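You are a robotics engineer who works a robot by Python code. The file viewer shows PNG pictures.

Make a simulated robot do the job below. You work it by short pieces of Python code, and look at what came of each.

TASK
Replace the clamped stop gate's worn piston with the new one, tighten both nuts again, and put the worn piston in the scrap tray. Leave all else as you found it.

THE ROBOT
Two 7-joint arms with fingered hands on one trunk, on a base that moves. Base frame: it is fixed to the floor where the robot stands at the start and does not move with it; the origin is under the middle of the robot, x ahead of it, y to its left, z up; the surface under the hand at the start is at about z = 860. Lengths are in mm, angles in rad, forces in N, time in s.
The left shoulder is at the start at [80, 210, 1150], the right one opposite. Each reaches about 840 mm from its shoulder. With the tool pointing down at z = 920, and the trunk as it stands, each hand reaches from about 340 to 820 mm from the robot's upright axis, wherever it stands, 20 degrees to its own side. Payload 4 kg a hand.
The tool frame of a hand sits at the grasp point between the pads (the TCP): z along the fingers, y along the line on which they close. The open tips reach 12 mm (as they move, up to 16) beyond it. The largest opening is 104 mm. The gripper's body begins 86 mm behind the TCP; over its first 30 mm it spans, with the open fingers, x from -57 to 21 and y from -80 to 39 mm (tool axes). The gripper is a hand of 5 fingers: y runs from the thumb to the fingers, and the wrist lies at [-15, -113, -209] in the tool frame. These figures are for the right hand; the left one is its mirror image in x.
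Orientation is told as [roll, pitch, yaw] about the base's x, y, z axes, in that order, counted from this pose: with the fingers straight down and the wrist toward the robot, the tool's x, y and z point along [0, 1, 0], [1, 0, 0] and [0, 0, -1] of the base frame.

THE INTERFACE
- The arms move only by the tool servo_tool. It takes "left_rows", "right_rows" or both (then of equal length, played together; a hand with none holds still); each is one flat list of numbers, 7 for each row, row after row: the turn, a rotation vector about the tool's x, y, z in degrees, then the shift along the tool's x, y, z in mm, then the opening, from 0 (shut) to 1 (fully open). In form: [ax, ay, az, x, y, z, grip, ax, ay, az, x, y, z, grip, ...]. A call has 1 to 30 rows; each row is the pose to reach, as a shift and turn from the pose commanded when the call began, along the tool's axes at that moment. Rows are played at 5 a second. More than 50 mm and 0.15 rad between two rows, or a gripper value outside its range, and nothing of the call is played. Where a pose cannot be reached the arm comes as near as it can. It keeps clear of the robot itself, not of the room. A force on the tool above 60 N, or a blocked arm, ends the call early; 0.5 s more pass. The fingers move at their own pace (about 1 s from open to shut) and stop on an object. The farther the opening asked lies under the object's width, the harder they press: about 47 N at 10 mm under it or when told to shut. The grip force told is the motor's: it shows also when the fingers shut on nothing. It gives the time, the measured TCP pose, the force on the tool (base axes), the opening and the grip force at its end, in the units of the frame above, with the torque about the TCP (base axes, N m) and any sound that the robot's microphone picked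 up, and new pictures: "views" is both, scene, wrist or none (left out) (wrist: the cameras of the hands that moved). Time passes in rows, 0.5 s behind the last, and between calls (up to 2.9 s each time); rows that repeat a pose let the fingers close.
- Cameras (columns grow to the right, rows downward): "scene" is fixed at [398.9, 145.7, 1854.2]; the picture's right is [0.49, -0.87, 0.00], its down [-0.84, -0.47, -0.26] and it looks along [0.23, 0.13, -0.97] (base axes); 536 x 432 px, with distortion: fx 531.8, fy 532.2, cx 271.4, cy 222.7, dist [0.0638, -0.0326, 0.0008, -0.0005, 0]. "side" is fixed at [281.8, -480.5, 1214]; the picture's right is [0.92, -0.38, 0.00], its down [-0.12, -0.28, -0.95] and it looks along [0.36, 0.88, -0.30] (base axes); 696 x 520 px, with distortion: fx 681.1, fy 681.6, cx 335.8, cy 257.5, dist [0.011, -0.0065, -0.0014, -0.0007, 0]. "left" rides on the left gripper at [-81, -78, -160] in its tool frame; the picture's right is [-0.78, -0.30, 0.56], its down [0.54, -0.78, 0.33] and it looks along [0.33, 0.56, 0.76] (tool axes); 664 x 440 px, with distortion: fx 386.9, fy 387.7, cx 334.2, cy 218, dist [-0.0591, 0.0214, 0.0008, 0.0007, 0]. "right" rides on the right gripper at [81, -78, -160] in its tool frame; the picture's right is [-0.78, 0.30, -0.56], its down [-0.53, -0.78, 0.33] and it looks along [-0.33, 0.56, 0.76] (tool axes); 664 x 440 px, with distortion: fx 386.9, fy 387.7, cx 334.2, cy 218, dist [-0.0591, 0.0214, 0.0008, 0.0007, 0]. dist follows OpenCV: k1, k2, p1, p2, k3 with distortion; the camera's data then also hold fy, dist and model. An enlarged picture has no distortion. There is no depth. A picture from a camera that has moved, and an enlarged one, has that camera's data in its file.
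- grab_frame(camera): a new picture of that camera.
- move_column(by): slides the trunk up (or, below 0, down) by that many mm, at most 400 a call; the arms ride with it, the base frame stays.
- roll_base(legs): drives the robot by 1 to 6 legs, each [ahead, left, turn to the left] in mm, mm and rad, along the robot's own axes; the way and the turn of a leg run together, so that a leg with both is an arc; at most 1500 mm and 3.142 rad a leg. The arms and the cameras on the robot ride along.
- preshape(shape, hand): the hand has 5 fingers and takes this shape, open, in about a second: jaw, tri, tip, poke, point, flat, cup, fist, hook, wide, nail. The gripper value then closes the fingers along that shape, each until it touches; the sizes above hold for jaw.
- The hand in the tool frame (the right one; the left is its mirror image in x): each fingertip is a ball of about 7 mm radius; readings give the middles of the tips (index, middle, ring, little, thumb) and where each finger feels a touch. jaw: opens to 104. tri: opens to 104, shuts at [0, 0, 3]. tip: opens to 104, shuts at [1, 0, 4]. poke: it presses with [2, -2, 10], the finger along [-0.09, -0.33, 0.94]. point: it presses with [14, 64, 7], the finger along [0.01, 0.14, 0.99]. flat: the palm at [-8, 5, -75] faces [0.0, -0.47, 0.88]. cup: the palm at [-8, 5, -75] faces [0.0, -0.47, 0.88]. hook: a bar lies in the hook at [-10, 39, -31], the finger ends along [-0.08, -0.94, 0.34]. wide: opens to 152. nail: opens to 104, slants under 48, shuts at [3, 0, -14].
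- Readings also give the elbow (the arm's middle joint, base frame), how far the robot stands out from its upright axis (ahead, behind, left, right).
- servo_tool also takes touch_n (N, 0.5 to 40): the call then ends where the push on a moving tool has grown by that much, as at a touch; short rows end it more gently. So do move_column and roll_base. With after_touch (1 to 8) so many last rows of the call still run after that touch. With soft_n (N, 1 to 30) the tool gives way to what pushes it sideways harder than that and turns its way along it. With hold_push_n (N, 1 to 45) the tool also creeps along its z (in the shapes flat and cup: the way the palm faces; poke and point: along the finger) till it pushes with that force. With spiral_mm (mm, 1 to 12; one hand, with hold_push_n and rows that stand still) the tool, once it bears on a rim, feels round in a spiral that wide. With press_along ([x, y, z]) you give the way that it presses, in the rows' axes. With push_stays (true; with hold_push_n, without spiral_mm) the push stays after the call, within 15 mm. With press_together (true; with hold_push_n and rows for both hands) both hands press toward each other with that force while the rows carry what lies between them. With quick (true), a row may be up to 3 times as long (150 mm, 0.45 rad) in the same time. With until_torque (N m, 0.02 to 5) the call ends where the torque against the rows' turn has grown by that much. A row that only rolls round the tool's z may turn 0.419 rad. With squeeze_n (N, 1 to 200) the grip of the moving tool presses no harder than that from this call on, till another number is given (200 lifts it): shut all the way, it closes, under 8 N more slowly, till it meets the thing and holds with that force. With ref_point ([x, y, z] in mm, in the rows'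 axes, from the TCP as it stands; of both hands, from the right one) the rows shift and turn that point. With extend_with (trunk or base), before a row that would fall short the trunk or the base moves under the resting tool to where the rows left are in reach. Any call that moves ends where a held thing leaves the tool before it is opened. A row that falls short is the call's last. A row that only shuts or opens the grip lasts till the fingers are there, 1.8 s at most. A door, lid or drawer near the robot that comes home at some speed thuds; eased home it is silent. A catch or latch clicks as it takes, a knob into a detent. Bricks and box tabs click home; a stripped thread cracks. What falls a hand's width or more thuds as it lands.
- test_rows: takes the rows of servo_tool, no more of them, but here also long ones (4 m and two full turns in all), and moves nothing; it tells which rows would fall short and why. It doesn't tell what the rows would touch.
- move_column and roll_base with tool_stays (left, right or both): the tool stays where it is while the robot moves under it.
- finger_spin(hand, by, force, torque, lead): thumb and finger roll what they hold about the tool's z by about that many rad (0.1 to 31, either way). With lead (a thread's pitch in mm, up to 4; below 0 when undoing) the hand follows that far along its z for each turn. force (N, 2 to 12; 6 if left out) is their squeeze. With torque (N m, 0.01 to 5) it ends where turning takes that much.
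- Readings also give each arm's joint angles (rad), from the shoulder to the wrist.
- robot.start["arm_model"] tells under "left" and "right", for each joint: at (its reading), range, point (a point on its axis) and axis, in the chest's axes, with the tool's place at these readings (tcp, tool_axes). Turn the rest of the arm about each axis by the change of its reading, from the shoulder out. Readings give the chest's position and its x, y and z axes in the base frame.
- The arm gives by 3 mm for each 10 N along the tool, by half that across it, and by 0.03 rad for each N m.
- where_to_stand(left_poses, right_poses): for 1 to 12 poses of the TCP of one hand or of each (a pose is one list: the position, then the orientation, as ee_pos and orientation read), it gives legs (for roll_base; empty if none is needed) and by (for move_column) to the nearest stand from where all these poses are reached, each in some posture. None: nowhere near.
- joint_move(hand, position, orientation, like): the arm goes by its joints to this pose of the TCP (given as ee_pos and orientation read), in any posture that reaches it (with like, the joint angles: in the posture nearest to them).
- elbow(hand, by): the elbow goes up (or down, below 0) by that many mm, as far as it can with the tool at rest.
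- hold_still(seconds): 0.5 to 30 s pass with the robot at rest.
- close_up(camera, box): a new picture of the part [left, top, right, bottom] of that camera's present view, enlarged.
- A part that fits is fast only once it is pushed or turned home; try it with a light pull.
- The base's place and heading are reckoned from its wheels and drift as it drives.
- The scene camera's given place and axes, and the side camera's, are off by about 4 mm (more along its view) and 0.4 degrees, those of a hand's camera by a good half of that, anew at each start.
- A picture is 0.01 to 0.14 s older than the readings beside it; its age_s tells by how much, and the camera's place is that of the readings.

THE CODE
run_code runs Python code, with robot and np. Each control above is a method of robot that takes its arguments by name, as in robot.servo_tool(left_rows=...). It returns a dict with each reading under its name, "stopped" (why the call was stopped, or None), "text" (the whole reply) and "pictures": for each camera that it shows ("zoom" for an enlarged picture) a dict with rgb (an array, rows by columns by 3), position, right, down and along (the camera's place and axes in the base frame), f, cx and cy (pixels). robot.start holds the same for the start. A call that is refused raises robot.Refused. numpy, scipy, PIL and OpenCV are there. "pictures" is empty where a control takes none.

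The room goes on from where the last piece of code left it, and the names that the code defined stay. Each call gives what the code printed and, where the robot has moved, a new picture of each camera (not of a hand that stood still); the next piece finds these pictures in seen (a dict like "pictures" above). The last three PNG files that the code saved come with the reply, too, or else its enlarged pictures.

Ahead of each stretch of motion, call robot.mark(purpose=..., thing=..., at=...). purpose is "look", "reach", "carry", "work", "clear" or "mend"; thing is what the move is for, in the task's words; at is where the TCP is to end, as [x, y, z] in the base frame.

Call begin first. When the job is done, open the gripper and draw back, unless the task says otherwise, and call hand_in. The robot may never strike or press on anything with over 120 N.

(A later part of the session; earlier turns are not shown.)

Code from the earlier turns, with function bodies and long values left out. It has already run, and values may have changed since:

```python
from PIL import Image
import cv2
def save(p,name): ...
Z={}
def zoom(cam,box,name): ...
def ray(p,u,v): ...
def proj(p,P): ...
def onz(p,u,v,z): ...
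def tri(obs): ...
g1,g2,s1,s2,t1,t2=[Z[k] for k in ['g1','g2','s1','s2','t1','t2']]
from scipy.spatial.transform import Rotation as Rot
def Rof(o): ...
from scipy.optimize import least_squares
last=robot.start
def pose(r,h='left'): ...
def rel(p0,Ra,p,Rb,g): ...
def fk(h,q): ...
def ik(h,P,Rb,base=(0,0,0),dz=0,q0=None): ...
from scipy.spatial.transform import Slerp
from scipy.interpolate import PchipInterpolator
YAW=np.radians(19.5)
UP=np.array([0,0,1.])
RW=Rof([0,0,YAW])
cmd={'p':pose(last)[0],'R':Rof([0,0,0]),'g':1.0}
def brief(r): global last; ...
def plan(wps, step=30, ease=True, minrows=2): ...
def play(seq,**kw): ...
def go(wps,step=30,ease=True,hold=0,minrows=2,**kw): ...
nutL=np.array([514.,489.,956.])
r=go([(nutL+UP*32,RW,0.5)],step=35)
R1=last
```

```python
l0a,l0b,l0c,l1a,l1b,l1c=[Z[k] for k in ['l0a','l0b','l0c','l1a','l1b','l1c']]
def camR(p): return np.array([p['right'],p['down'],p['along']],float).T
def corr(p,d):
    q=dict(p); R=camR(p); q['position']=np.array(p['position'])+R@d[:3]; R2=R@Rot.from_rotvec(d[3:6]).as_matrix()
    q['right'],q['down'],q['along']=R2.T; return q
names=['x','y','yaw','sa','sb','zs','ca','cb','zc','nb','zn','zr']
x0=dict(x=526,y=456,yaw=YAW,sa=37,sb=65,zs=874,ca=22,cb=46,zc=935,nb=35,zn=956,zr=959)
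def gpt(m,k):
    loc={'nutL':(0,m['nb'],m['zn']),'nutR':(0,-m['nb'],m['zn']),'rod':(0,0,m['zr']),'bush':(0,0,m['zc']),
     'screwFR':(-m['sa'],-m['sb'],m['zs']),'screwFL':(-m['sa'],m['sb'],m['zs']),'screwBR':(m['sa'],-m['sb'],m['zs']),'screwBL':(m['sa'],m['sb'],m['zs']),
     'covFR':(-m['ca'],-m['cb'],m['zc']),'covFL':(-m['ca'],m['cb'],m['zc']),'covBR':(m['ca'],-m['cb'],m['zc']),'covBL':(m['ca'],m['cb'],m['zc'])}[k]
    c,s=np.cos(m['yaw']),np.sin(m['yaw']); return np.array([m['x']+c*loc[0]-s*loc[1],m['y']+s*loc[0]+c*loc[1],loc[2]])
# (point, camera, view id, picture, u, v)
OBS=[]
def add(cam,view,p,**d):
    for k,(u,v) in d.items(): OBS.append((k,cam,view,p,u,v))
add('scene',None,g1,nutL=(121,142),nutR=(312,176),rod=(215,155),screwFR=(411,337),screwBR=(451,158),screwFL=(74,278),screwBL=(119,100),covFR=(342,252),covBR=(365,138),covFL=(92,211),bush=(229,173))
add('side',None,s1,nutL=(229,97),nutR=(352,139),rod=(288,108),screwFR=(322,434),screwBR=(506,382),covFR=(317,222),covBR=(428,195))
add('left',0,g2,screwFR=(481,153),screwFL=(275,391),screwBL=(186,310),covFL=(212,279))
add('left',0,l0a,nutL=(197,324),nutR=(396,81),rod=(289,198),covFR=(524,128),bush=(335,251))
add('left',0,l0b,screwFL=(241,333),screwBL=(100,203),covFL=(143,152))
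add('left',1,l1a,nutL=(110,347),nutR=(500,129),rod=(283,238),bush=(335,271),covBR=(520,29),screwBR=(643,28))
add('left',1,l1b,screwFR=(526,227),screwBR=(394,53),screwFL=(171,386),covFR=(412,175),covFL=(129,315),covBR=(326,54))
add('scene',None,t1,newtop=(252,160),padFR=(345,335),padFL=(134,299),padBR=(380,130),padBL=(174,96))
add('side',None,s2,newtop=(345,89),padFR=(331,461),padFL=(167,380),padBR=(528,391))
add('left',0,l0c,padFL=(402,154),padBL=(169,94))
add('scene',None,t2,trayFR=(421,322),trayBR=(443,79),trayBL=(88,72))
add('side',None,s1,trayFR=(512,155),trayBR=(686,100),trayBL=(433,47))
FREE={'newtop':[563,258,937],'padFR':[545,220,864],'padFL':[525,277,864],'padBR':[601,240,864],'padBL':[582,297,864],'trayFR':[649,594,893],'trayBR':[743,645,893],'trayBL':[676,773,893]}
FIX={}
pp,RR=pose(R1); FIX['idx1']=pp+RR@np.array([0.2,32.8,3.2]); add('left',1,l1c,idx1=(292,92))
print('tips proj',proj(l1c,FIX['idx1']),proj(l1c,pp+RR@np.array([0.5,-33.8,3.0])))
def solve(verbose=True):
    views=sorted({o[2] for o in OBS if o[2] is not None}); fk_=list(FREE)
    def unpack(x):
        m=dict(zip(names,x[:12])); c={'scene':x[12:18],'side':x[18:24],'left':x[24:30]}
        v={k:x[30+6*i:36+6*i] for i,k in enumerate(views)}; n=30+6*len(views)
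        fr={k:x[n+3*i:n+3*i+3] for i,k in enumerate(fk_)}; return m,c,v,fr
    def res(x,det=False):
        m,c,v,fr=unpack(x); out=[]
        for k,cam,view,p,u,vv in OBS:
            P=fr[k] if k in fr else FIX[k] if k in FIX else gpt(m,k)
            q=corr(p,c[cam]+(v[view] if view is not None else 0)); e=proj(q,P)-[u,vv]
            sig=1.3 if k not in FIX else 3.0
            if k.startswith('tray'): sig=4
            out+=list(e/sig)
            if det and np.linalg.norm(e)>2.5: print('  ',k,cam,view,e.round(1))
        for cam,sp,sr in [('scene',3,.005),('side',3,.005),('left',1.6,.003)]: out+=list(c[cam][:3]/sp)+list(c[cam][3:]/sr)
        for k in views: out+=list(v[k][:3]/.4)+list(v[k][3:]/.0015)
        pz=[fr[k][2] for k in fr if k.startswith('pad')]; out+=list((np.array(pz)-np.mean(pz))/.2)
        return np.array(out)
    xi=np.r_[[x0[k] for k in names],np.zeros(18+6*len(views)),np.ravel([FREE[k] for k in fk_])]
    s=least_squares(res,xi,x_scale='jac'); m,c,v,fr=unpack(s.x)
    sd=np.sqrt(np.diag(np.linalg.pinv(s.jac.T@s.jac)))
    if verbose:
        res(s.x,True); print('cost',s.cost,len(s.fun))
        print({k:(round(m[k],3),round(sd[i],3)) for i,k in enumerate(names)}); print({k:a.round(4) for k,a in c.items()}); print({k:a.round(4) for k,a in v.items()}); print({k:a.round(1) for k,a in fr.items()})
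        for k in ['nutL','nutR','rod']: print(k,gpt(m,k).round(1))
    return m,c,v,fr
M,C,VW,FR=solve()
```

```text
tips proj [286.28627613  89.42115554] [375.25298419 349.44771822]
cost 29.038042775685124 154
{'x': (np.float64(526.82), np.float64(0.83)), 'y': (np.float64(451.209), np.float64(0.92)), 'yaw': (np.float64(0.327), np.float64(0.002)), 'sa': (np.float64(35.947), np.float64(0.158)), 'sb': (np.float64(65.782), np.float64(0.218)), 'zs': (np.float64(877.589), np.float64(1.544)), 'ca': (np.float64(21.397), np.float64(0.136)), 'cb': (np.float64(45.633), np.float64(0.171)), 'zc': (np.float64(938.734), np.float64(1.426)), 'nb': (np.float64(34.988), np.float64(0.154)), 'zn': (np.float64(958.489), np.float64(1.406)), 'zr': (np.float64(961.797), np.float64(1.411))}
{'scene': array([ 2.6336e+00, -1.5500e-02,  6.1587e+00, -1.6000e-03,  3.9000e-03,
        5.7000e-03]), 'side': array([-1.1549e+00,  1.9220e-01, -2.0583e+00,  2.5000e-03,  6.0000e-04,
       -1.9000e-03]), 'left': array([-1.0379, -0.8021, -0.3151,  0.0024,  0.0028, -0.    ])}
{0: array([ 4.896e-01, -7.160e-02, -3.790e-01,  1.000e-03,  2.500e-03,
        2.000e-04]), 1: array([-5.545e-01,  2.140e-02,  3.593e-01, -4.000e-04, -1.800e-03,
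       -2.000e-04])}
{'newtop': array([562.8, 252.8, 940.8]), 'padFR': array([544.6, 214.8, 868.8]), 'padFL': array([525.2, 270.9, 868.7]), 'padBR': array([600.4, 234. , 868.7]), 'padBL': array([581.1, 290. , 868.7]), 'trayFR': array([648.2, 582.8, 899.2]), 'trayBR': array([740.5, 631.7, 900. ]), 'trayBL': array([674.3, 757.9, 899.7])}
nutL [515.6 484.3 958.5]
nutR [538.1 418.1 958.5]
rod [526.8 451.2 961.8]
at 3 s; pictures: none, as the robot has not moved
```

```python
def circ(p,c,r,n=48):
    t=np.linspace(0,2*np.pi,n); return np.array([proj(p,np.array(c)+r*np.array([np.cos(a),np.sin(a),0])) for a in t])
def draw(p,name,circles=(),balls=(),points=(),lines=(),k=2):
    im=cv2.resize(np.ascontiguousarray(p['rgb']).astype(np.uint8),None,fx=k,fy=k,interpolation=cv2.INTER_CUBIC)
    f=lambda q:np.round((np.array(q)+.5)*k-.5).astype(np.int32)
    for c,r in circles: cv2.polylines(im,[f(circ(p,c,r))],True,(255,0,0),1,cv2.LINE_AA)
    for c,r in balls:
        d=np.linalg.norm(np.array(c)-p['position']); w=(np.array(c)-p['position'])/d; e1=np.cross(w,[0,0,1]);e1/=np.linalg.norm(e1);e2=np.cross(w,e1)
        cv2.polylines(im,[f([proj(p,c+r*(np.cos(a)*e1+np.sin(a)*e2)) for a in np.linspace(0,2*np.pi,40)])],True,(0,255,0),1,cv2.LINE_AA)
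    for c in points: cv2.drawMarker(im,tuple(int(x) for x in f(proj(p,c))),(255,255,0),cv2.MARKER_CROSS,10,1)
    for L in lines: cv2.polylines(im,[f([proj(p,c) for c in L])],False,(255,255,0),1,cv2.LINE_AA)
    Image.fromarray(im).save(name+'.png')
def tips(r): 
    p,R=pose(r); return [p+R@np.array(t) for t in r['left_fingertips']]
q=corr(l1c,C['left']+VW[1]); pp,RR=pose(R1)
draw(q,'ov',circles=[(gpt(M,'nutL'),14),(gpt(M,'nutL')-12*UP,14),(gpt(M,'rod'),6),(gpt(M,'nutR'),14)],balls=[(pp+RR@np.array([0.2,32.8,3.2]),7),(pp+RR@np.array([0.5,-33.6,3.0]),7)])
q=corr(s1,C['side'])
draw(q,'ov2',circles=[(gpt(M,'nutR'),14),(gpt(M,'nutR')-12*UP,14),(gpt(M,'nutR')-19.8*UP,6.5),(gpt(M,'rod'),6)],lines=[[gpt(M,k)-UP*dz for k in ['covFL','covFR','covBR']] for dz in (0,10)])
```

```text
at 3 s; pictures: ov.png, ov2.png
```

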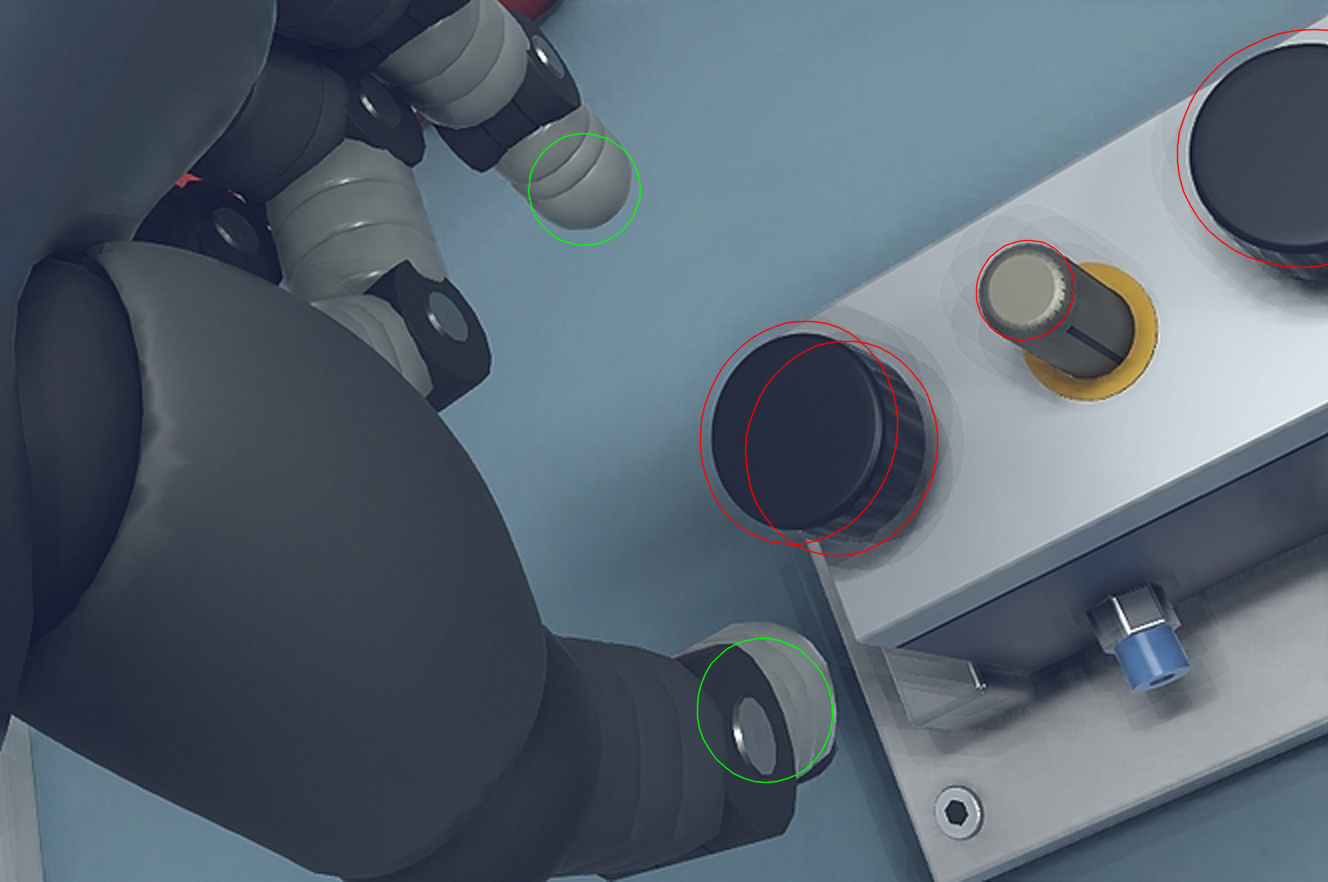

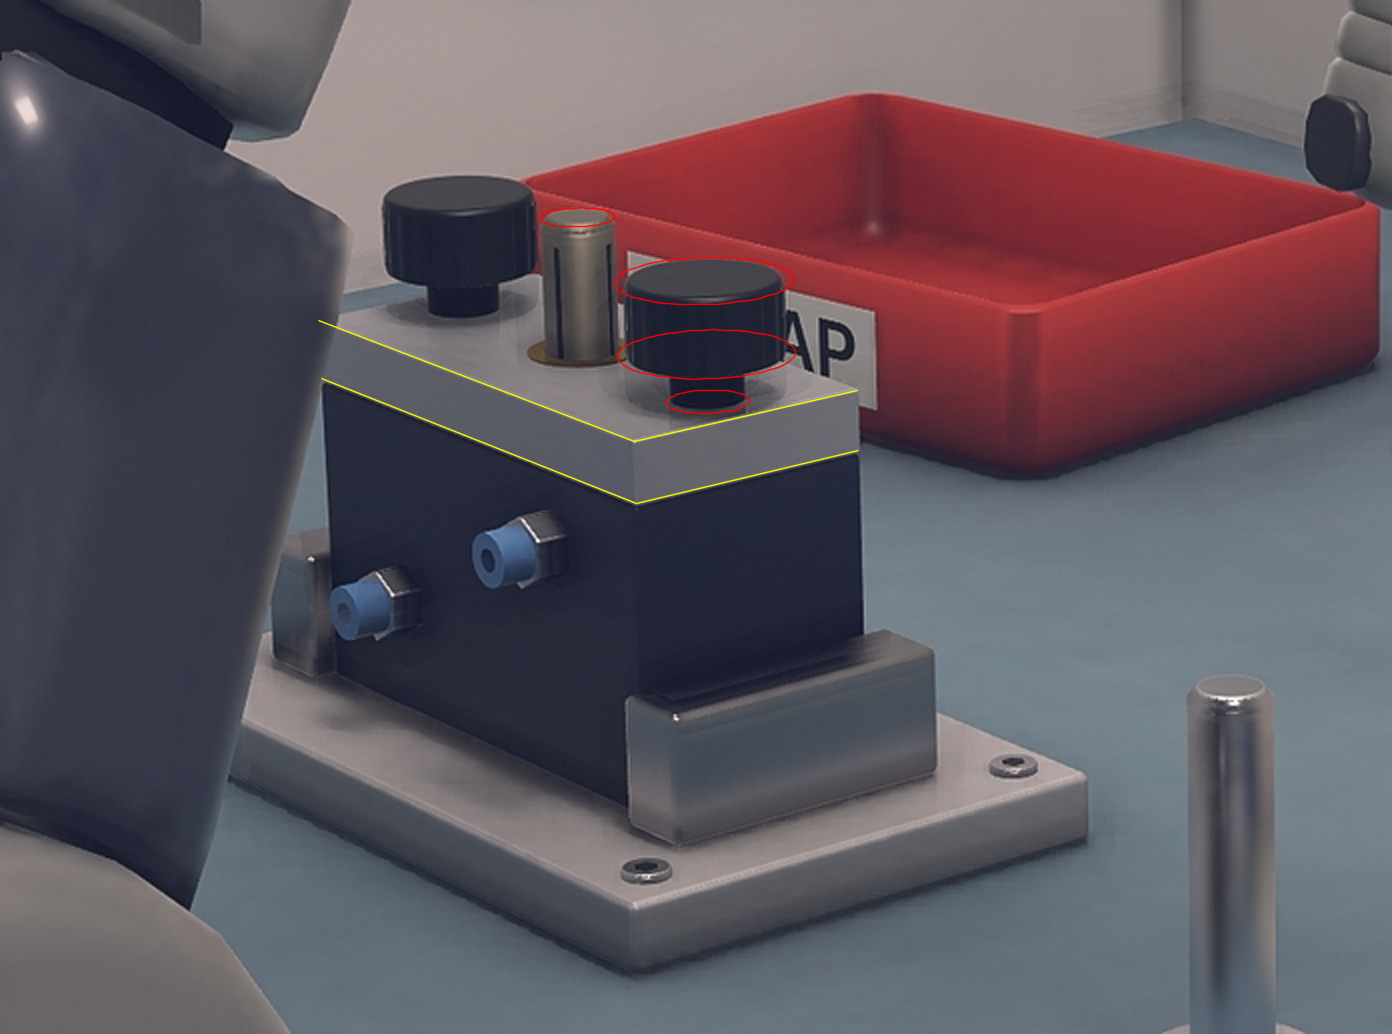

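```python
YAW=float(M['yaw']); A=np.array([np.cos(YAW),np.sin(YAW),0]);B=np.array([-np.sin(YAW),np.cos(YAW),0]); RW=Rof([0,0,YAW])
nutL=gpt(M,'nutL'); nutR=gpt(M,'nutR'); rod=gpt(M,'rod')
tgt=nutL-3.3*UP-0.3*B+0.3*A
robot.mark(purpose='reach',thing='left nut',at=[float(x) for x in tgt])
off=np.array([0.8,1.0,0.3])
r=go([(tgt+off+UP*14,RW,0.44),(tgt+off,RW,0.38)],step=9); print(tgt,r['left_fingertips'])
R2=r
zoom('left',[290,215,480,375],'l2a'); zoom('left',[340,170,664,430],'l2b')
```

```text
t 4.9 stop None | pos [516.5, 483.3, 955.6] [-0.001, -0.002, 0.33] F [0.5, 0.4, -0.4] T [-0.03, -0.02, 0.01] gap 38.5 gf 0.0
    left joints allow a turn about the tool's z of: [1.92, -2.443]
[515.94975816 484.15163979 955.1892076 ] [[0.5, 26.9, 4.1], [9.0, -3.7, -46.4], [25.1, -6.7, -54.5], [36.2, -8.1, -61.9], [-0.1, -27.8, 2.8]]
at 5 s; pictures: scene, left, side, l2a.png, l2b.png
```

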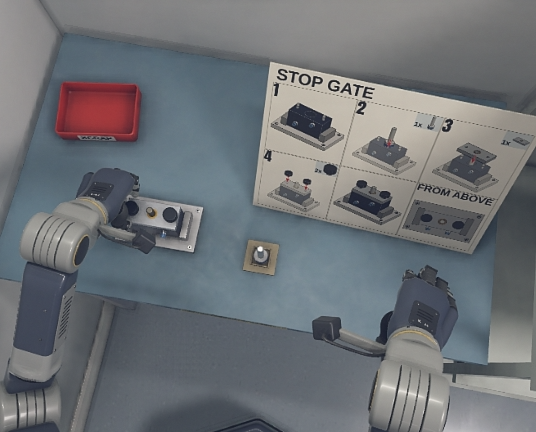

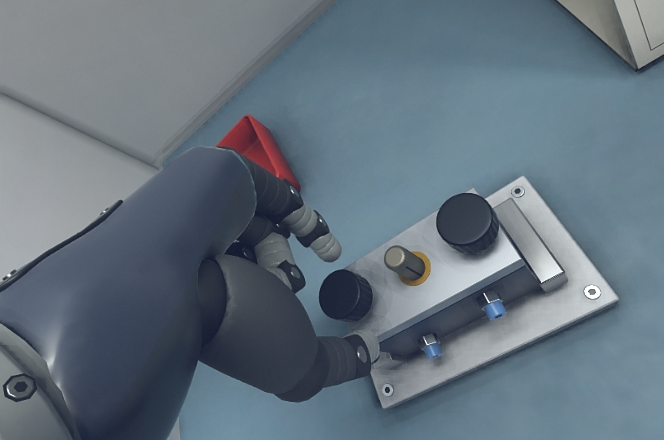

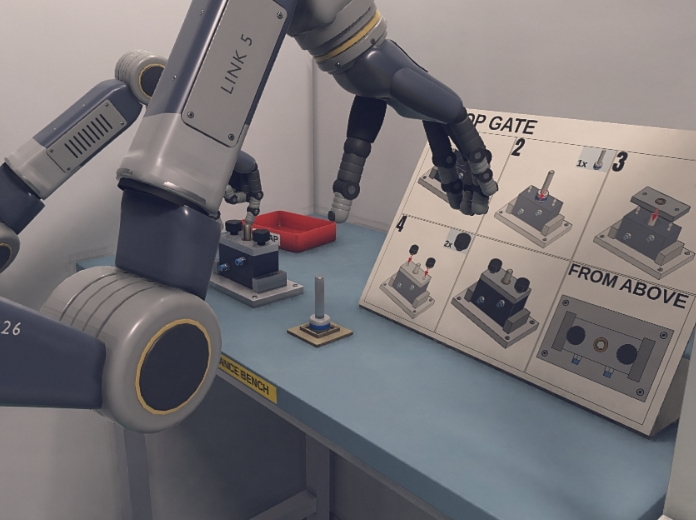

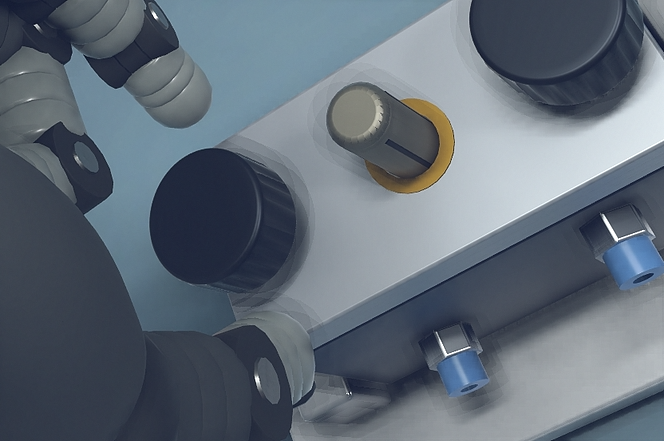

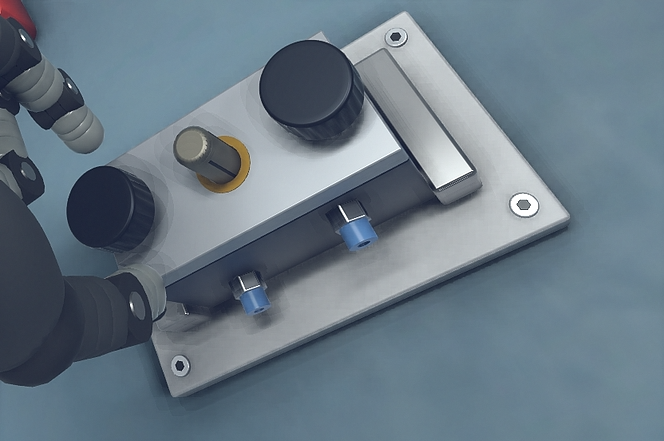

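```python
l2a,l2b=Z['l2a'],Z['l2b']
add('left',2,l2a,nutL=(205,216),rod=(356,114),bush=(409,146))
add('left',2,l2b,nutL=(100,207),nutR=(306,84),rod=(191,146),screwFR=(524,204),screwBR=(396,37),screwFL=(180,366),covFR=(406,151),covBR=(320,32))
FIX['idx1']=pose(R1)[0]+pose(R1)[1]@np.array([0.2,32.8,3.2]); OBS[:]=[o for o in OBS if o[0]!='idx1']; add('left',1,l1c,idx1=(290,90))
FIX['idx2']=pose(R2)[0]+pose(R2)[1]@np.array([0.2,26.7,3.5]); add('left',2,l2a,idx2=(178,94))
M,C,VW,FR=solve()
s4=zoom('side',[195,185,300,265],'s4')
draw(corr(s4,C['side']),'ov',circles=[(gpt(M,'nutL'),12.7),(gpt(M,'nutL')-13*UP,12.7)],balls=[(FIX['idx2'],6)])
pp,RR=pose(R2)
draw(corr(l2a,C['left']+VW[2]),'ov2',circles=[(gpt(M,'nutL'),12.7),(gpt(M,'nutL')-13*UP,12.7)],balls=[(FIX['idx2'],6),(pp+RR@np.array([0.2,-27.6,3]),7)])
```

```text
rod left 1 [2.2 1.3]
   covFR left 2 [-2.4 -1.7]
   covBR left 2 [ 2.3 -1.8]
cost 42.54699827645508 184
{'x': (np.float64(526.415), np.float64(0.666)), 'y': (np.float64(451.08), np.float64(0.808)), 'yaw': (np.float64(0.327), np.float64(0.002)), 'sa': (np.float64(35.937), np.float64(0.147)), 'sb': (np.float64(65.896), np.float64(0.204)), 'zs': (np.float64(875.938), np.float64(1.39)), 'ca': (np.float64(21.515), np.float64(0.125)), 'cb': (np.float64(45.682), np.float64(0.161)), 'zc': (np.float64(937.311), np.float64(1.288)), 'nb': (np.float64(34.992), np.float64(0.144)), 'zn': (np.float64(956.994), np.float64(1.266)), 'zr': (np.float64(960.398), np.float64(1.269))}
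{'scene': array([ 2.6523e+00,  2.3720e-01,  6.1547e+00, -2.2000e-03,  4.1000e-03,
        6.0000e-03]), 'side': array([-1.4551e+00,  1.1506e+00, -3.1716e+00,  1.8000e-03,  7.0000e-04,
       -1.5000e-03]), 'left': array([-9.409e-01, -6.453e-01, -1.404e-01,  9.000e-04,  4.000e-03,
        6.000e-04])}
{0: array([ 7.004e-01,  1.300e-02, -2.799e-01,  7.000e-04,  3.200e-03,
        2.000e-04]), 1: array([-2.221e-01,  2.247e-01,  6.049e-01, -6.000e-04, -1.600e-03,
       -4.000e-04]), 2: array([-5.371e-01, -2.781e-01, -3.338e-01,  0.000e+00, -6.000e-04,
        3.000e-04])}
{'newtop': array([562.4, 252.4, 939.4]), 'padFR': array([544.1, 214.3, 867.3]), 'padFL': array([524.7, 270.4, 867.2]), 'padBR': array([599.9, 233.5, 867.1]), 'padBL': array([580.6, 289.6, 867.1]), 'trayFR': array([647.9, 582.8, 897.5]), 'trayBR': array([740.4, 631.7, 898.2]), 'trayBL': array([674.2, 758.2, 897.9])}
nutL [515.2 484.2 957. ]
nutR [537.7 417.9 957. ]
rod [526.4 451.1 960.4]
at 5 s; pictures: s4.png, ov.png, ov2.png
```

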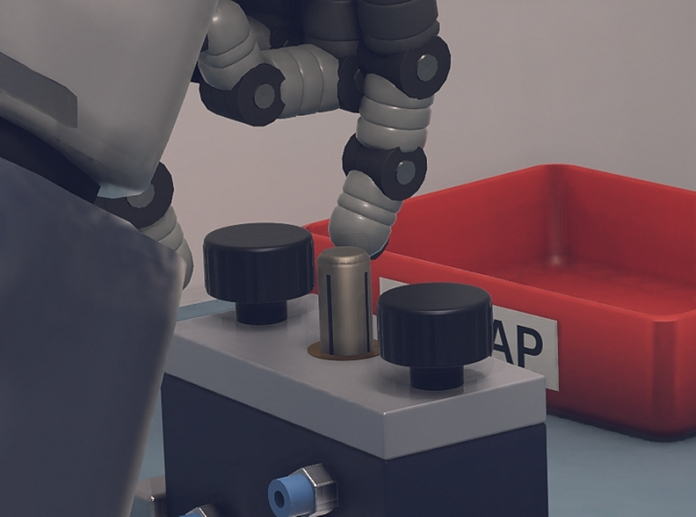

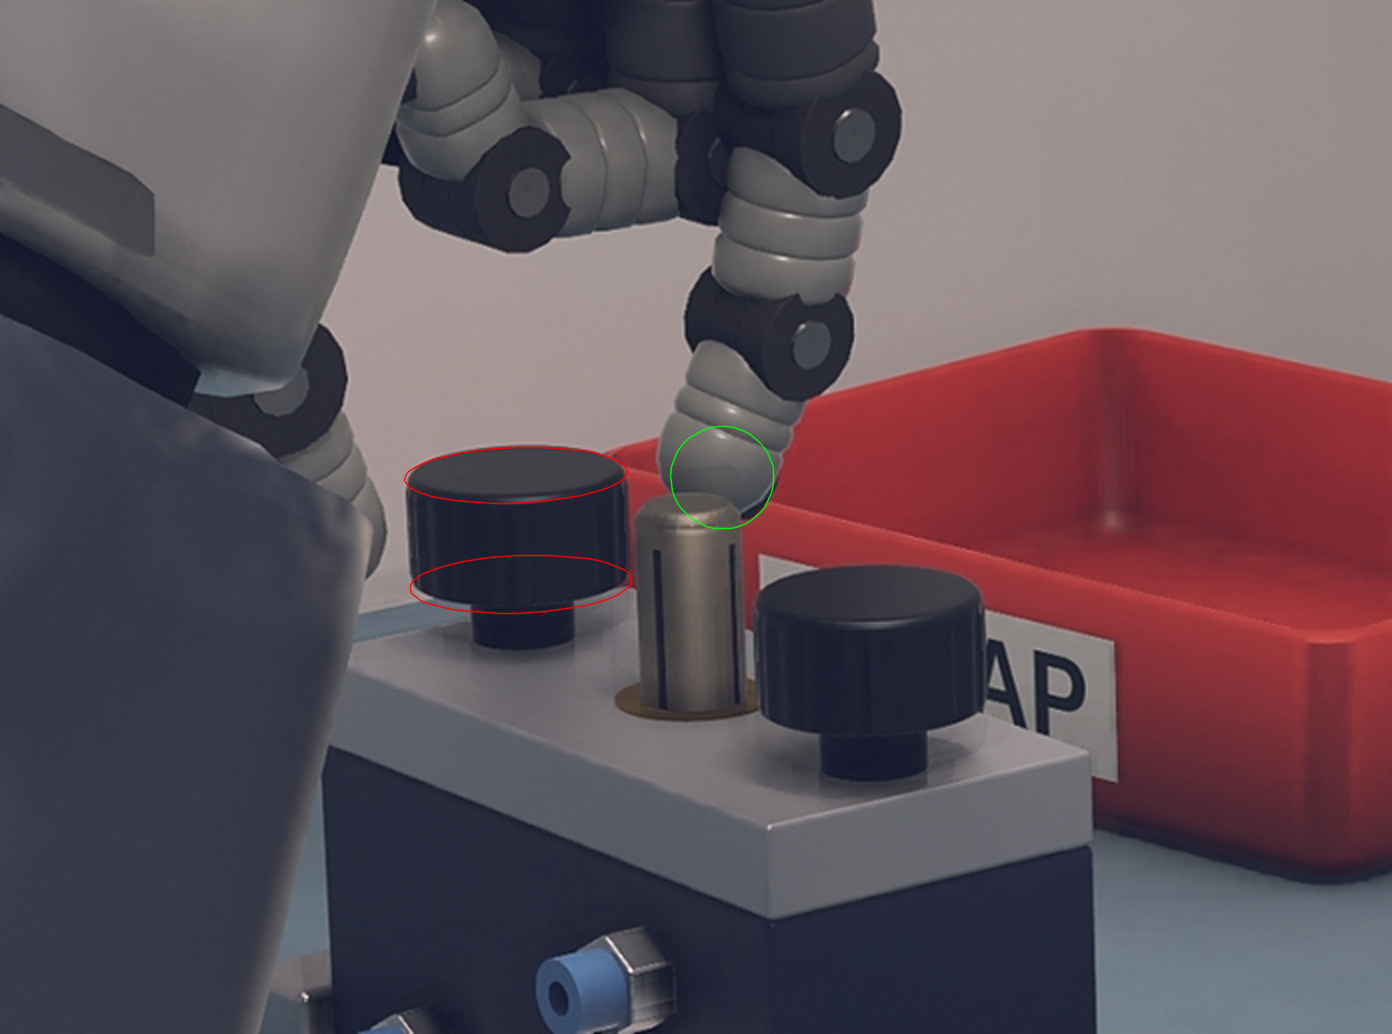

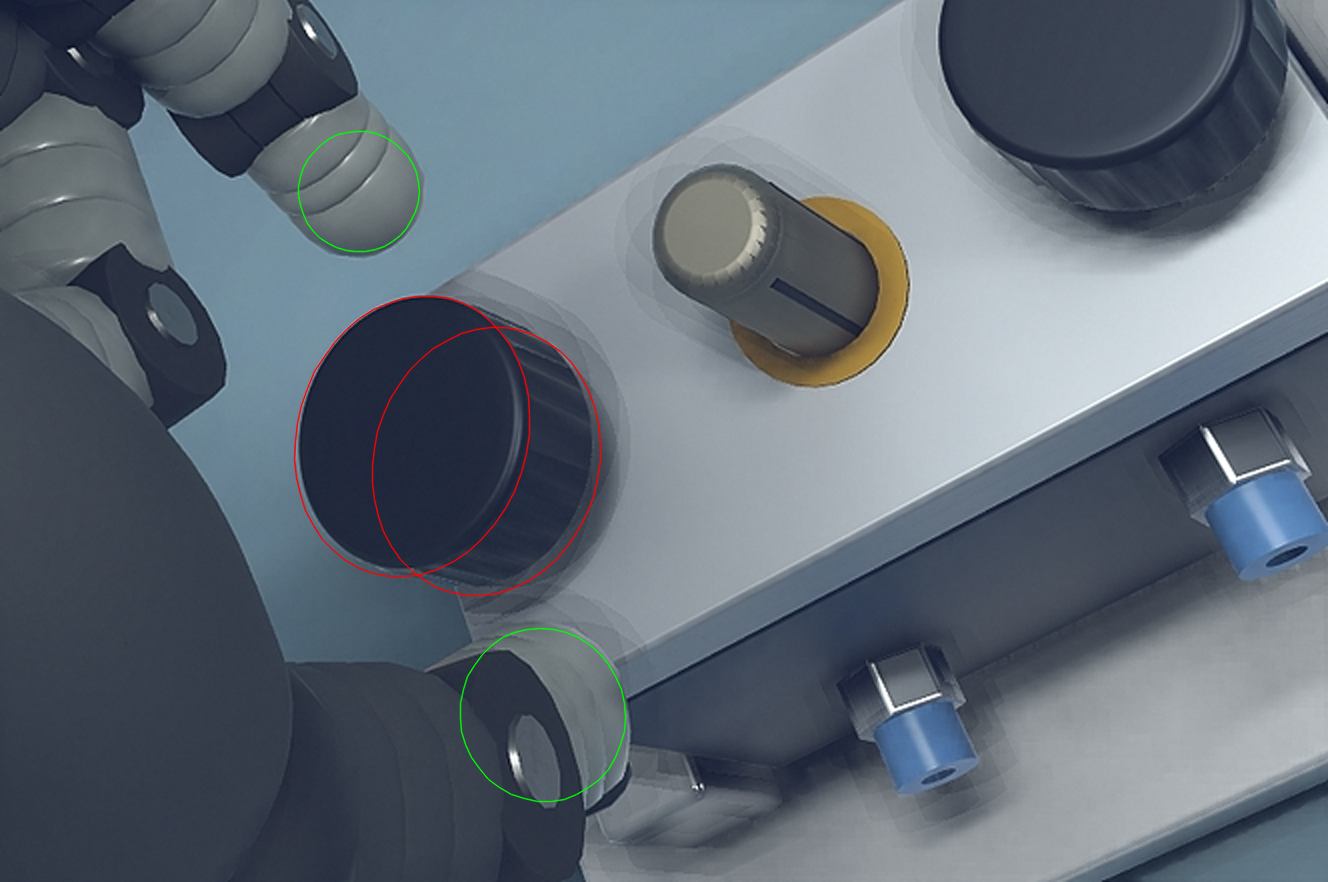

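```python
add('side',None,s4,idx2=(357.5,231)); add('side',None,s4,idx2=(357.5,231)); add('side',None,s4,idx2=(357.5,231)); add('side',None,s4,nutL=(258,236),nutR=(435,297),covFR=(385,413),covBR=(545,377))
M,C,VW,FR=solve()
def intool(r,P): p,R=pose(r); return (R.T@(np.array(P)-p)).round(1)
print(intool(R2,gpt(M,'nutL')), cmd['p'])
```

```text
rod left 1 [2.2 1.2]
   covFR left 2 [-2.5 -1.8]
   covBR left 2 [ 2.3 -1.7]
   idx1 left 1 [-2.   1.9]
cost 44.804833627804726 198
{'x': (np.float64(527.231), np.float64(0.382)), 'y': (np.float64(451.803), np.float64(0.635)), 'yaw': (np.float64(0.328), np.float64(0.002)), 'sa': (np.float64(36.019), np.float64(0.137)), 'sb': (np.float64(66.037), np.float64(0.182)), 'zs': (np.float64(874.053), np.float64(0.601)), 'ca': (np.float64(21.542), np.float64(0.111)), 'cb': (np.float64(45.796), np.float64(0.144)), 'zc': (np.float64(935.528), np.float64(0.519)), 'nb': (np.float64(35.077), np.float64(0.128)), 'zn': (np.float64(955.305), np.float64(0.501)), 'zr': (np.float64(958.671), np.float64(0.537))}
{'scene': array([ 2.7767e+00,  2.8500e-02,  6.6959e+00, -1.8000e-03,  4.1000e-03,
        5.9000e-03]), 'side': array([-1.3751e+00,  1.7389e+00, -3.5128e+00,  1.0000e-03,  1.3000e-03,
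       -2.6000e-03]), 'left': array([-6.9560e-01, -6.2200e-01,  1.2464e+00,  5.0000e-04,  3.7000e-03,
        2.0000e-04])}
{0: array([ 6.796e-01,  1.712e-01, -3.187e-01,  2.000e-04,  3.300e-03,
        2.000e-04]), 1: array([-2.182e-01,  1.379e-01,  6.626e-01, -3.000e-04, -1.700e-03,
       -4.000e-04]), 2: array([-5.048e-01, -3.480e-01, -2.661e-01,  3.000e-04, -7.000e-04,
        2.000e-04])}
{'newtop': array([563.2, 252.8, 937.8]), 'padFR': array([544.9, 214.7, 865.5]), 'padFL': array([525.5, 270.9, 865.4]), 'padBR': array([600.9, 234. , 865.3]), 'padBL': array([581.5, 290.1, 865.3]), 'trayFR': array([649. , 583.9, 895.4]), 'trayBR': array([741.7, 632.9, 896.2]), 'trayBL': array([675.4, 759.8, 895.6])}
nutL [515.9 485.  955.3]
nutR [538.5 418.6 955.3]
rod [527.2 451.8 958.7]
[1.8 0.  0.3] [516.74975816 485.15163979 955.4892076 ]
at 5 s; pictures: none, as the robot has not moved
```

```python
nutL=gpt(M,'nutL'); nutR=gpt(M,'nutR'); rod=gpt(M,'rod')
r=go([(cmd['p']+1.5*B+0.2*A-3.0*UP,RW,0.30)],minrows=2); print(intool(r,nutL),r['left_fingertips'])
robot.mark(purpose='work',thing='left nut',at=[float(x) for x in nutL])
r=robot.finger_spin(hand='left',by=-6.28,force=10,lead=-1.0); brief(r); print(r['text'])
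s5=zoom('side',[195,185,300,265],'s5'); zoom('left',[290,215,480,375],'l3a')
```

```text
t 5.7 stop None | pos [515.7, 484.0, 952.1] [-0.001, -0.002, 0.328] F [-0.3, -1.1, 1.2] T [-0.02, -0.03, -0.05] gap 30.2 gf 0.0
    left_touch: [[0.1, 13.1, 2.5], -, -, -, [0.7, -11.4, 1.6]]
    left joints allow a turn about the tool's z of: [1.92, -1.222]
[ 0.9  0.6 -3.2] [[-1.3, 17.4, 2.7], [7.4, -3.4, -49.1], [25.0, -6.9, -57.1], [37.4, -7.8, -63.3], [-1.4, -18.0, 2.8]]
t 56.7 stop None | pos [515.5, 485.0, 951.6] [-0.007, 0.002, 0.333] F [0.1, 0.4, 0.6] T [0.06, -0.01, -0.05] gap 32.2 gf 0.1
    left_mean force: [0.18, 0.42, -0.16]
    right_mean force: [0.14, -0.03, -0.39]
    fingers rolled: -6.283
    strokes: 5
clock: 56.7
left_ee_pos: [515.5, 485.0, 951.6]
left_orientation: [-0.007, 0.002, 0.333]
left_wrist_force: [0.1, 0.4, 0.6]
left_mean force: [0.18, 0.42, -0.16]
left_torque: [0.06, -0.01, -0.05]
left_finger_gap: 32.2
left_grip_force: 0.1
left_shape: tip
left_fingertips: [[-0.7, 23.2, 3.7], [9.1, -3.7, -47.0], [25.0, -7.2, -56.3], [36.7, -9.0, -61.9], [0.4, -23.8, 3.7]]
left_joint angles: [0.962, 0.899, -0.438, 1.517, 0.483, -1.663, -0.01]
left_elbow: [198.7, 397.5, 949.3]
right_ee_pos: [552.2, 21.9, 1077.4]
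right_orientation: [-0.002, 0.002, -0.001]
right_wrist_force: [0.2, -0.1, -0.1]
right_mean force: [0.14, -0.03, -0.39]
right_torque: [-0.02, 0.01, -0.03]
right_finger_gap: 103.5
right_grip_force: 0.0
right_shape: jaw
right_fingertips: [[6.2, 58.8, 2.9], [-10.9, 58.7, 4.3], [-28.5, 58.9, -0.9], [-42.9, 56.7, -19.1], [-0.9, -59.5, 1.7]]
right_joint angles: [-0.581, 1.204, 0.052, 1.379, -0.403, -1.974, 0.272]
right_elbow: [306.9, -57.9, 1024.4]
trunk travel left (down, up): [-525.0, 315.0]
robot x, y, heading: [2.7, 2.4, -0.0]
stands out: [627.0, 270.0, 552.0, 298.0]
chest position: [3.5, 1.9, 1150.2]
chest axes: [[1.0, 0.0, -0.0027], [0.0, 1.0, -0.0017], [0.0027, 0.0017, 1.0]]
fingers rolled: -6.283
strokes: 5
at 57 s; pictures: scene, left, side, s5.png, l3a.png
```

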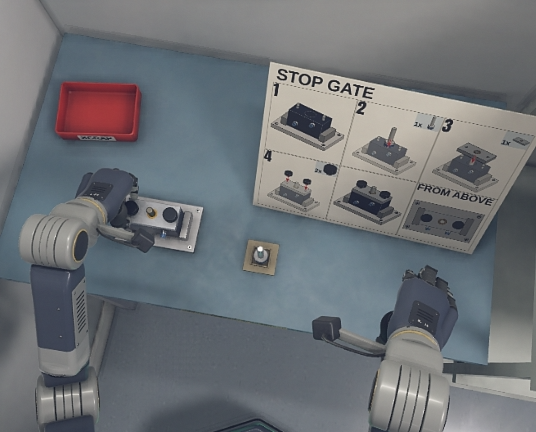

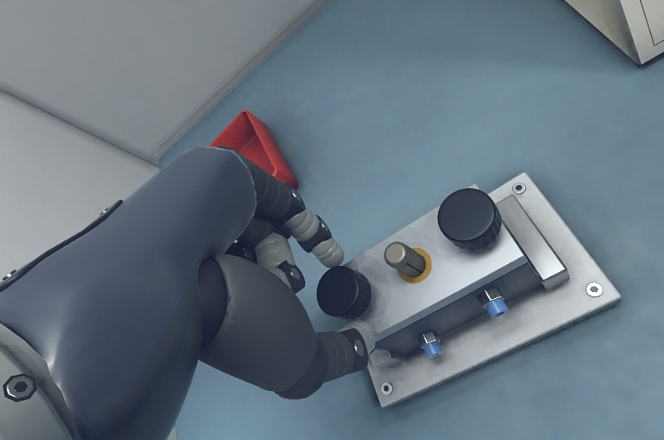

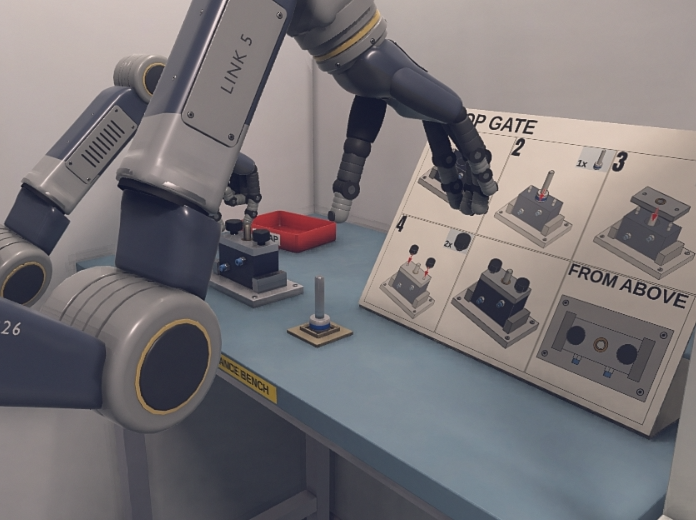

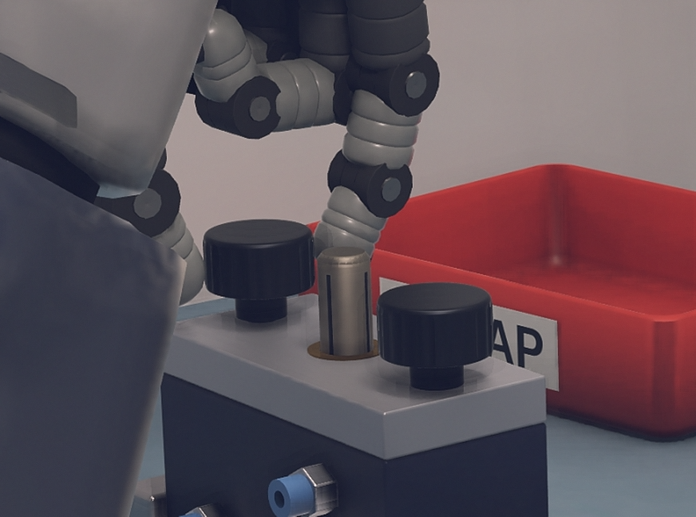

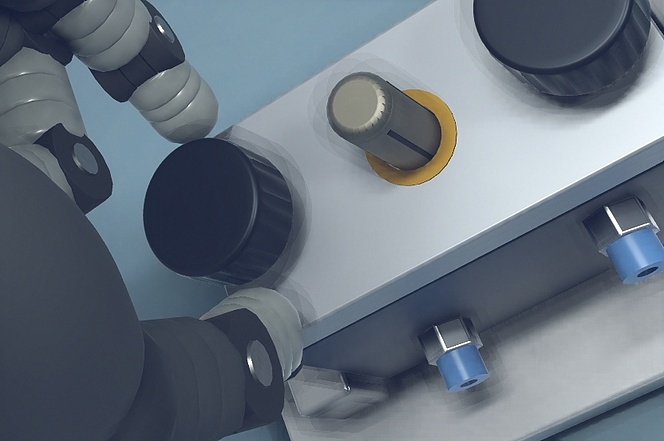

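```python
def topedge(p,u0,u1,v0,v1):
    g=np.asarray(p['rgb'],float).mean(2)[v0:v1,u0:u1].mean(1); d=-np.diff(g); i=int(np.argmax(d)); w=np.clip(d[max(i-2,0):i+3],0,None); return v0+.5+float((w*np.arange(max(i-2,0),max(i-2,0)+len(w))).sum()/w.sum())
print(topedge(s4,250,270,200,235),topedge(s5,250,270,200,235))
r=robot.finger_spin(hand='left',by=-31,force=8,lead=-1.0); brief(r)
s6=zoom('side',[195,185,300,265],'s6'); zoom('left',[290,215,480,375],'l3b'); print(topedge(s6,250,270,170,235))
```

```text
222.39720093302233 218.8937814834115
t 122.3 stop None | pos [516.0, 487.2, 955.5] [0.002, -0.001, 2.432] F [-0.2, 0.3, -0.5] T [0.0, 0.01, -0.03] gap 26.8 gf 0.0
    left_mean force: [-0.21, -0.39, -0.08]
    right_mean force: [-0.14, 0.07, 0.0]
    fingers rolled: -14.661
    strokes: 6
209.1734957548911
at 122 s; pictures: scene, left, side, s6.png, l3b.png
```

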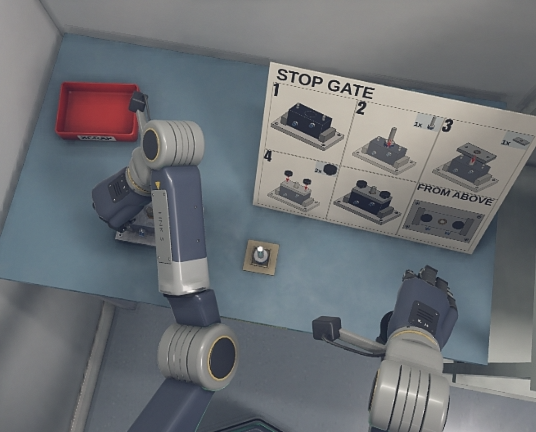

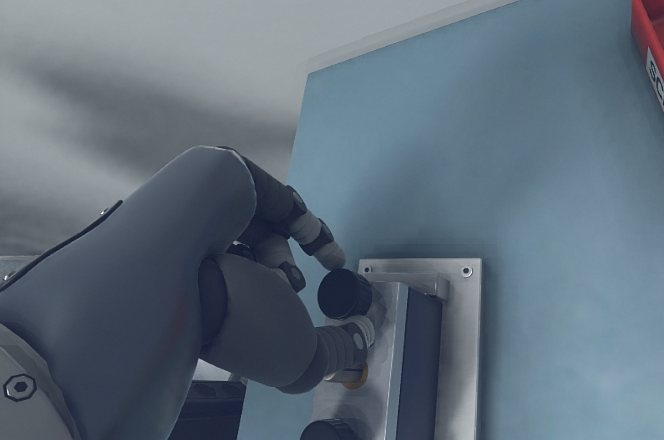

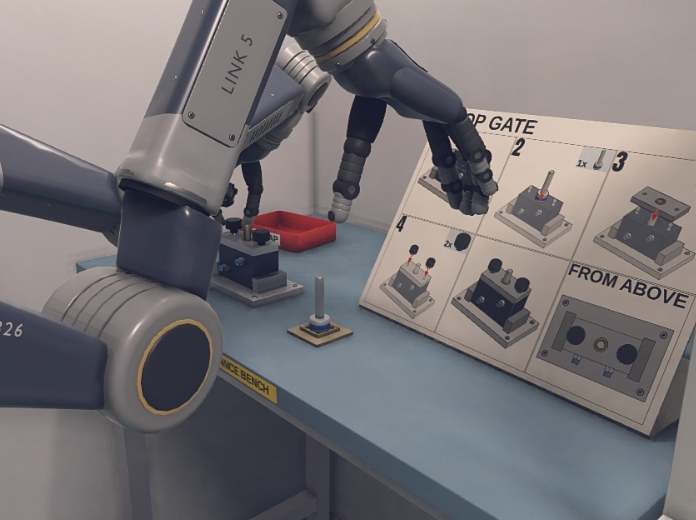

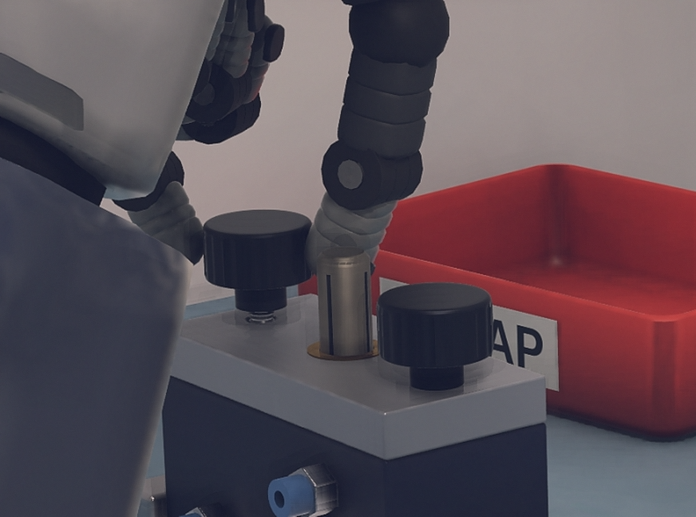

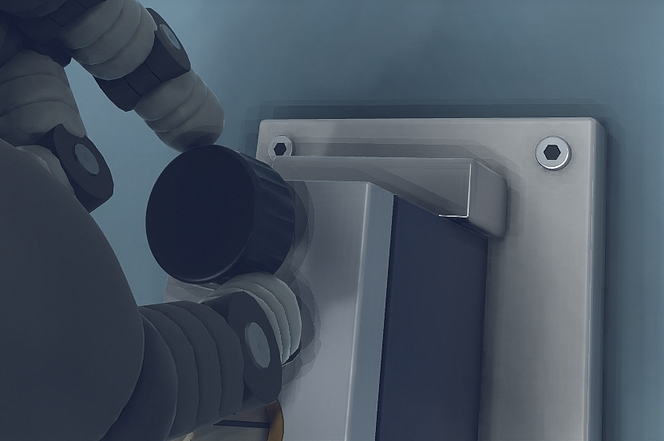

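```python
print(last['text']); R3=last
zoom('left',[300,290,440,440],'l3c'); zoom('left',[330,230,520,440],'l3d')
print([np.round([(t-rod)@A,(t-rod)@B,t[2]],1) for t in tips(last)])
```

```text
clock: 122.3
left_ee_pos: [516.0, 487.2, 955.5]
left_orientation: [0.002, -0.001, 2.432]
left_wrist_force: [-0.2, 0.3, -0.5]
left_mean force: [-0.21, -0.39, -0.08]
left_torque: [0.0, 0.01, -0.03]
left_finger_gap: 26.8
left_grip_force: 0.0
left_shape: tip
left_fingertips: [[-0.3, 20.4, 3.6], [7.8, -4.6, -47.2], [23.4, -8.4, -55.7], [36.4, -8.2, -62.3], [-0.5, -21.5, 3.0]]
left_joint angles: [0.145, 1.295, 0.614, 0.749, -1.323, -2.014, 1.585]
left_elbow: [359.8, 242.6, 1052.9]
right_ee_pos: [552.2, 21.8, 1077.4]
right_orientation: [-0.002, 0.002, -0.001]
right_wrist_force: [-0.1, 0.2, 0.1]
right_mean force: [-0.14, 0.07, 0.0]
right_torque: [-0.01, 0.03, 0.02]
right_finger_gap: 103.5
right_grip_force: 0.1
right_shape: jaw
right_fingertips: [[6.2, 58.8, 2.9], [-10.9, 58.7, 4.3], [-28.5, 58.9, -0.9], [-42.9, 56.7, -19.1], [-0.9, -59.5, 1.7]]
right_joint angles: [-0.581, 1.21, 0.051, 1.377, -0.403, -1.977, 0.272]
right_elbow: [306.5, -60.3, 1025.2]
trunk travel left (down, up): [-525.0, 315.0]
robot x, y, heading: [2.7, 2.4, -0.0]
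stands out: [653.0, 270.0, 528.0, 298.0]
chest position: [3.7, 1.3, 1148.6]
chest axes: [[1.0, 0.0, -0.0033], [0.0, 1.0, -0.0012], [0.0033, 0.0012, 1.0]]
fingers rolled: -14.661
strokes: 6
[array([ -9.4,  54.8, 951.9]), array([  -3.5,   29.2, 1002.7]), array([ -15. ,   18. , 1011.2]), array([ -26.3,   11.6, 1017.9]), array([ 12.1,  18.9, 952.5])]
at 122 s; pictures: l3c.png, l3d.png
```

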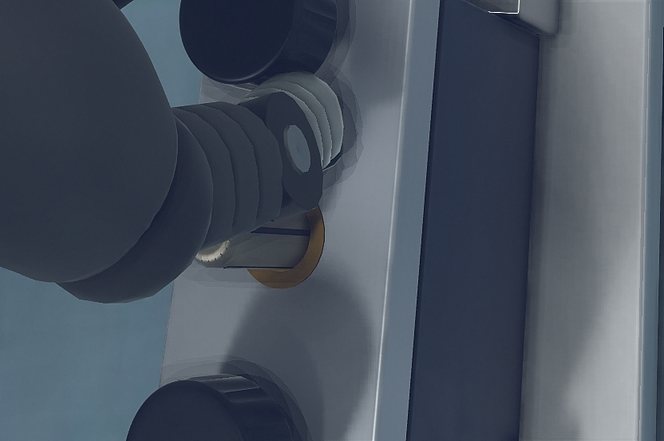

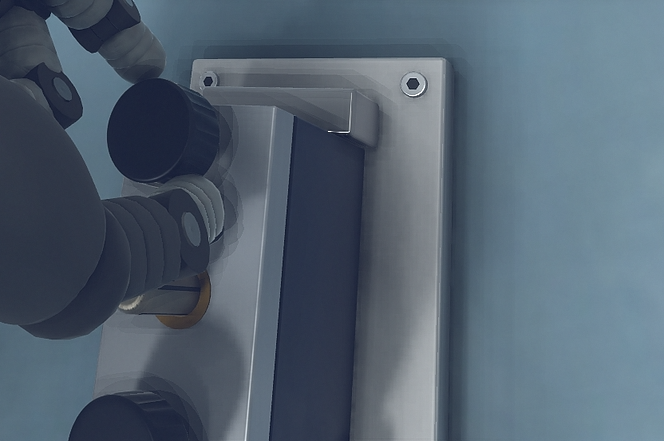

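```python
def locate(r,obs,sp=2.0,sr=0.003,extra={}):
    # true TCP pose in the gate model's frame from the hand camera
    p0_,R0_=pose(r)
    def cam(p,x):
        q=corr(p,C['left']+np.array([-.36,-.1,.2,0,-.0012,0])); dR=Rot.from_rotvec(x[3:]).as_matrix(); q=dict(q)
        q['position']=p0_+x[:3]+dR@(q['position']-p0_)
        for k in ('right','down','along'): q[k]=dR@q[k]
        return q
    def res(x):
        o=[]
        for p,k,u,v in obs: o+=list((proj(cam(p,x),extra[k] if k in extra else gpt(M,k))-[u,v])/1.2)
        return np.r_[o,x[:3]/sp,x[3:]/sr]
    s=least_squares(res,np.zeros(6),x_scale='jac'); print('res',s.fun[:-6].round(1),'shift',s.x[:3].round(2),'rot',s.x[3:].round(4),'tcp',(p0_+s.x[:3]).round(1))
    return s.x,(lambda p:cam(p,s.x))
l3b,l3c,l3d=Z['l3b'],Z['l3c'],Z['l3d']
x,cf=locate(R3,[(l3b,'screwFL',281,148),(l3b,'screwBL',553,152),(l3b,'covBL',368,181),(l3b,'n',201,214),(l3d,'screwFL',208,79),(l3d,'screwBL',413,84),(l3d,'covBL',274,106)],extra={'n':nutL+3.2*UP})
draw(cf(l3c),'ov',circles=[(gpt(M,'bush'),9.5),(rod,6),(nutR,12.7),(nutL+3.2*UP,12.7)],lines=[[gpt(M,k) for k in ['covFL','covBL','covBR','covFR']]])
x,cf=locate(R2,[(l2a,'nutL',205,216),(l2a,'rod',356,114),(l2a,'bush',409,146),(l2b,'nutR',306,84),(l2b,'screwFR',524,204),(l2b,'screwBR',396,37),(l2b,'screwFL',180,366)])
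cmd['p']=pose(R3)[0]; cmd['R']=Rof([0,0,R3['left_orientation'][2]]); cmd['g']=0.26
for y in (1.33,0.33,-0.67):
    print(robot.test_rows(left_rows=rel(cmd['p'],cmd['R'],cmd['p'],Rof([0,0,y]),.35))['text'][:200])
```

```text
res [-0.9  0.  -1.1 -0.3  1.8  1.2 -1.4 -1.7  0.1  1.4 -0.3 -0.5  1.7  0.5] shift [ 0.13 -0.24  0.75] rot [-0.0031  0.0029  0.0015] tcp [516.1 487.  956.2]
res [-0.4 -0.4 -0.1  0.4  0.9  0.5 -0.4 -1.1 -0.   0.6 -0.3 -0.   0.  -0.1] shift [-0.16 -0.48  1.07] rot [ 0.0001  0.001  -0.0005] tcp [516.3 482.8 956.7]
every row is in reach
left fingertips at the last pose, as now bent (base frame): [[522.0, 506.0, 952.0], [507.0, 484.0, 1003.0], [491.0, 484.0, 1012.0], [479.0, 487.0, 1018.0], [511.0, 466.0, 953.0]]
every row is in reach
left fingertips at the last pose, as now bent (base frame): [[536.0, 492.0, 952.0], [510.0, 492.0, 1003.0], [501.0, 506.0, 1012.0], [497.0, 518.0, 1018.0], [496.0, 479.0, 953.0]]
every row is in reach
left fingertips at the last pose, as now bent (base frame): [[532.0, 472.0, 952.0], [518.0, 495.0, 1003.0], [525.0, 510.0, 1012.0], [532.0, 519.0, 1018.0], [499.0, 499.0, 953.0]]
at 122 s; pictures: scene, side, ov.png
```

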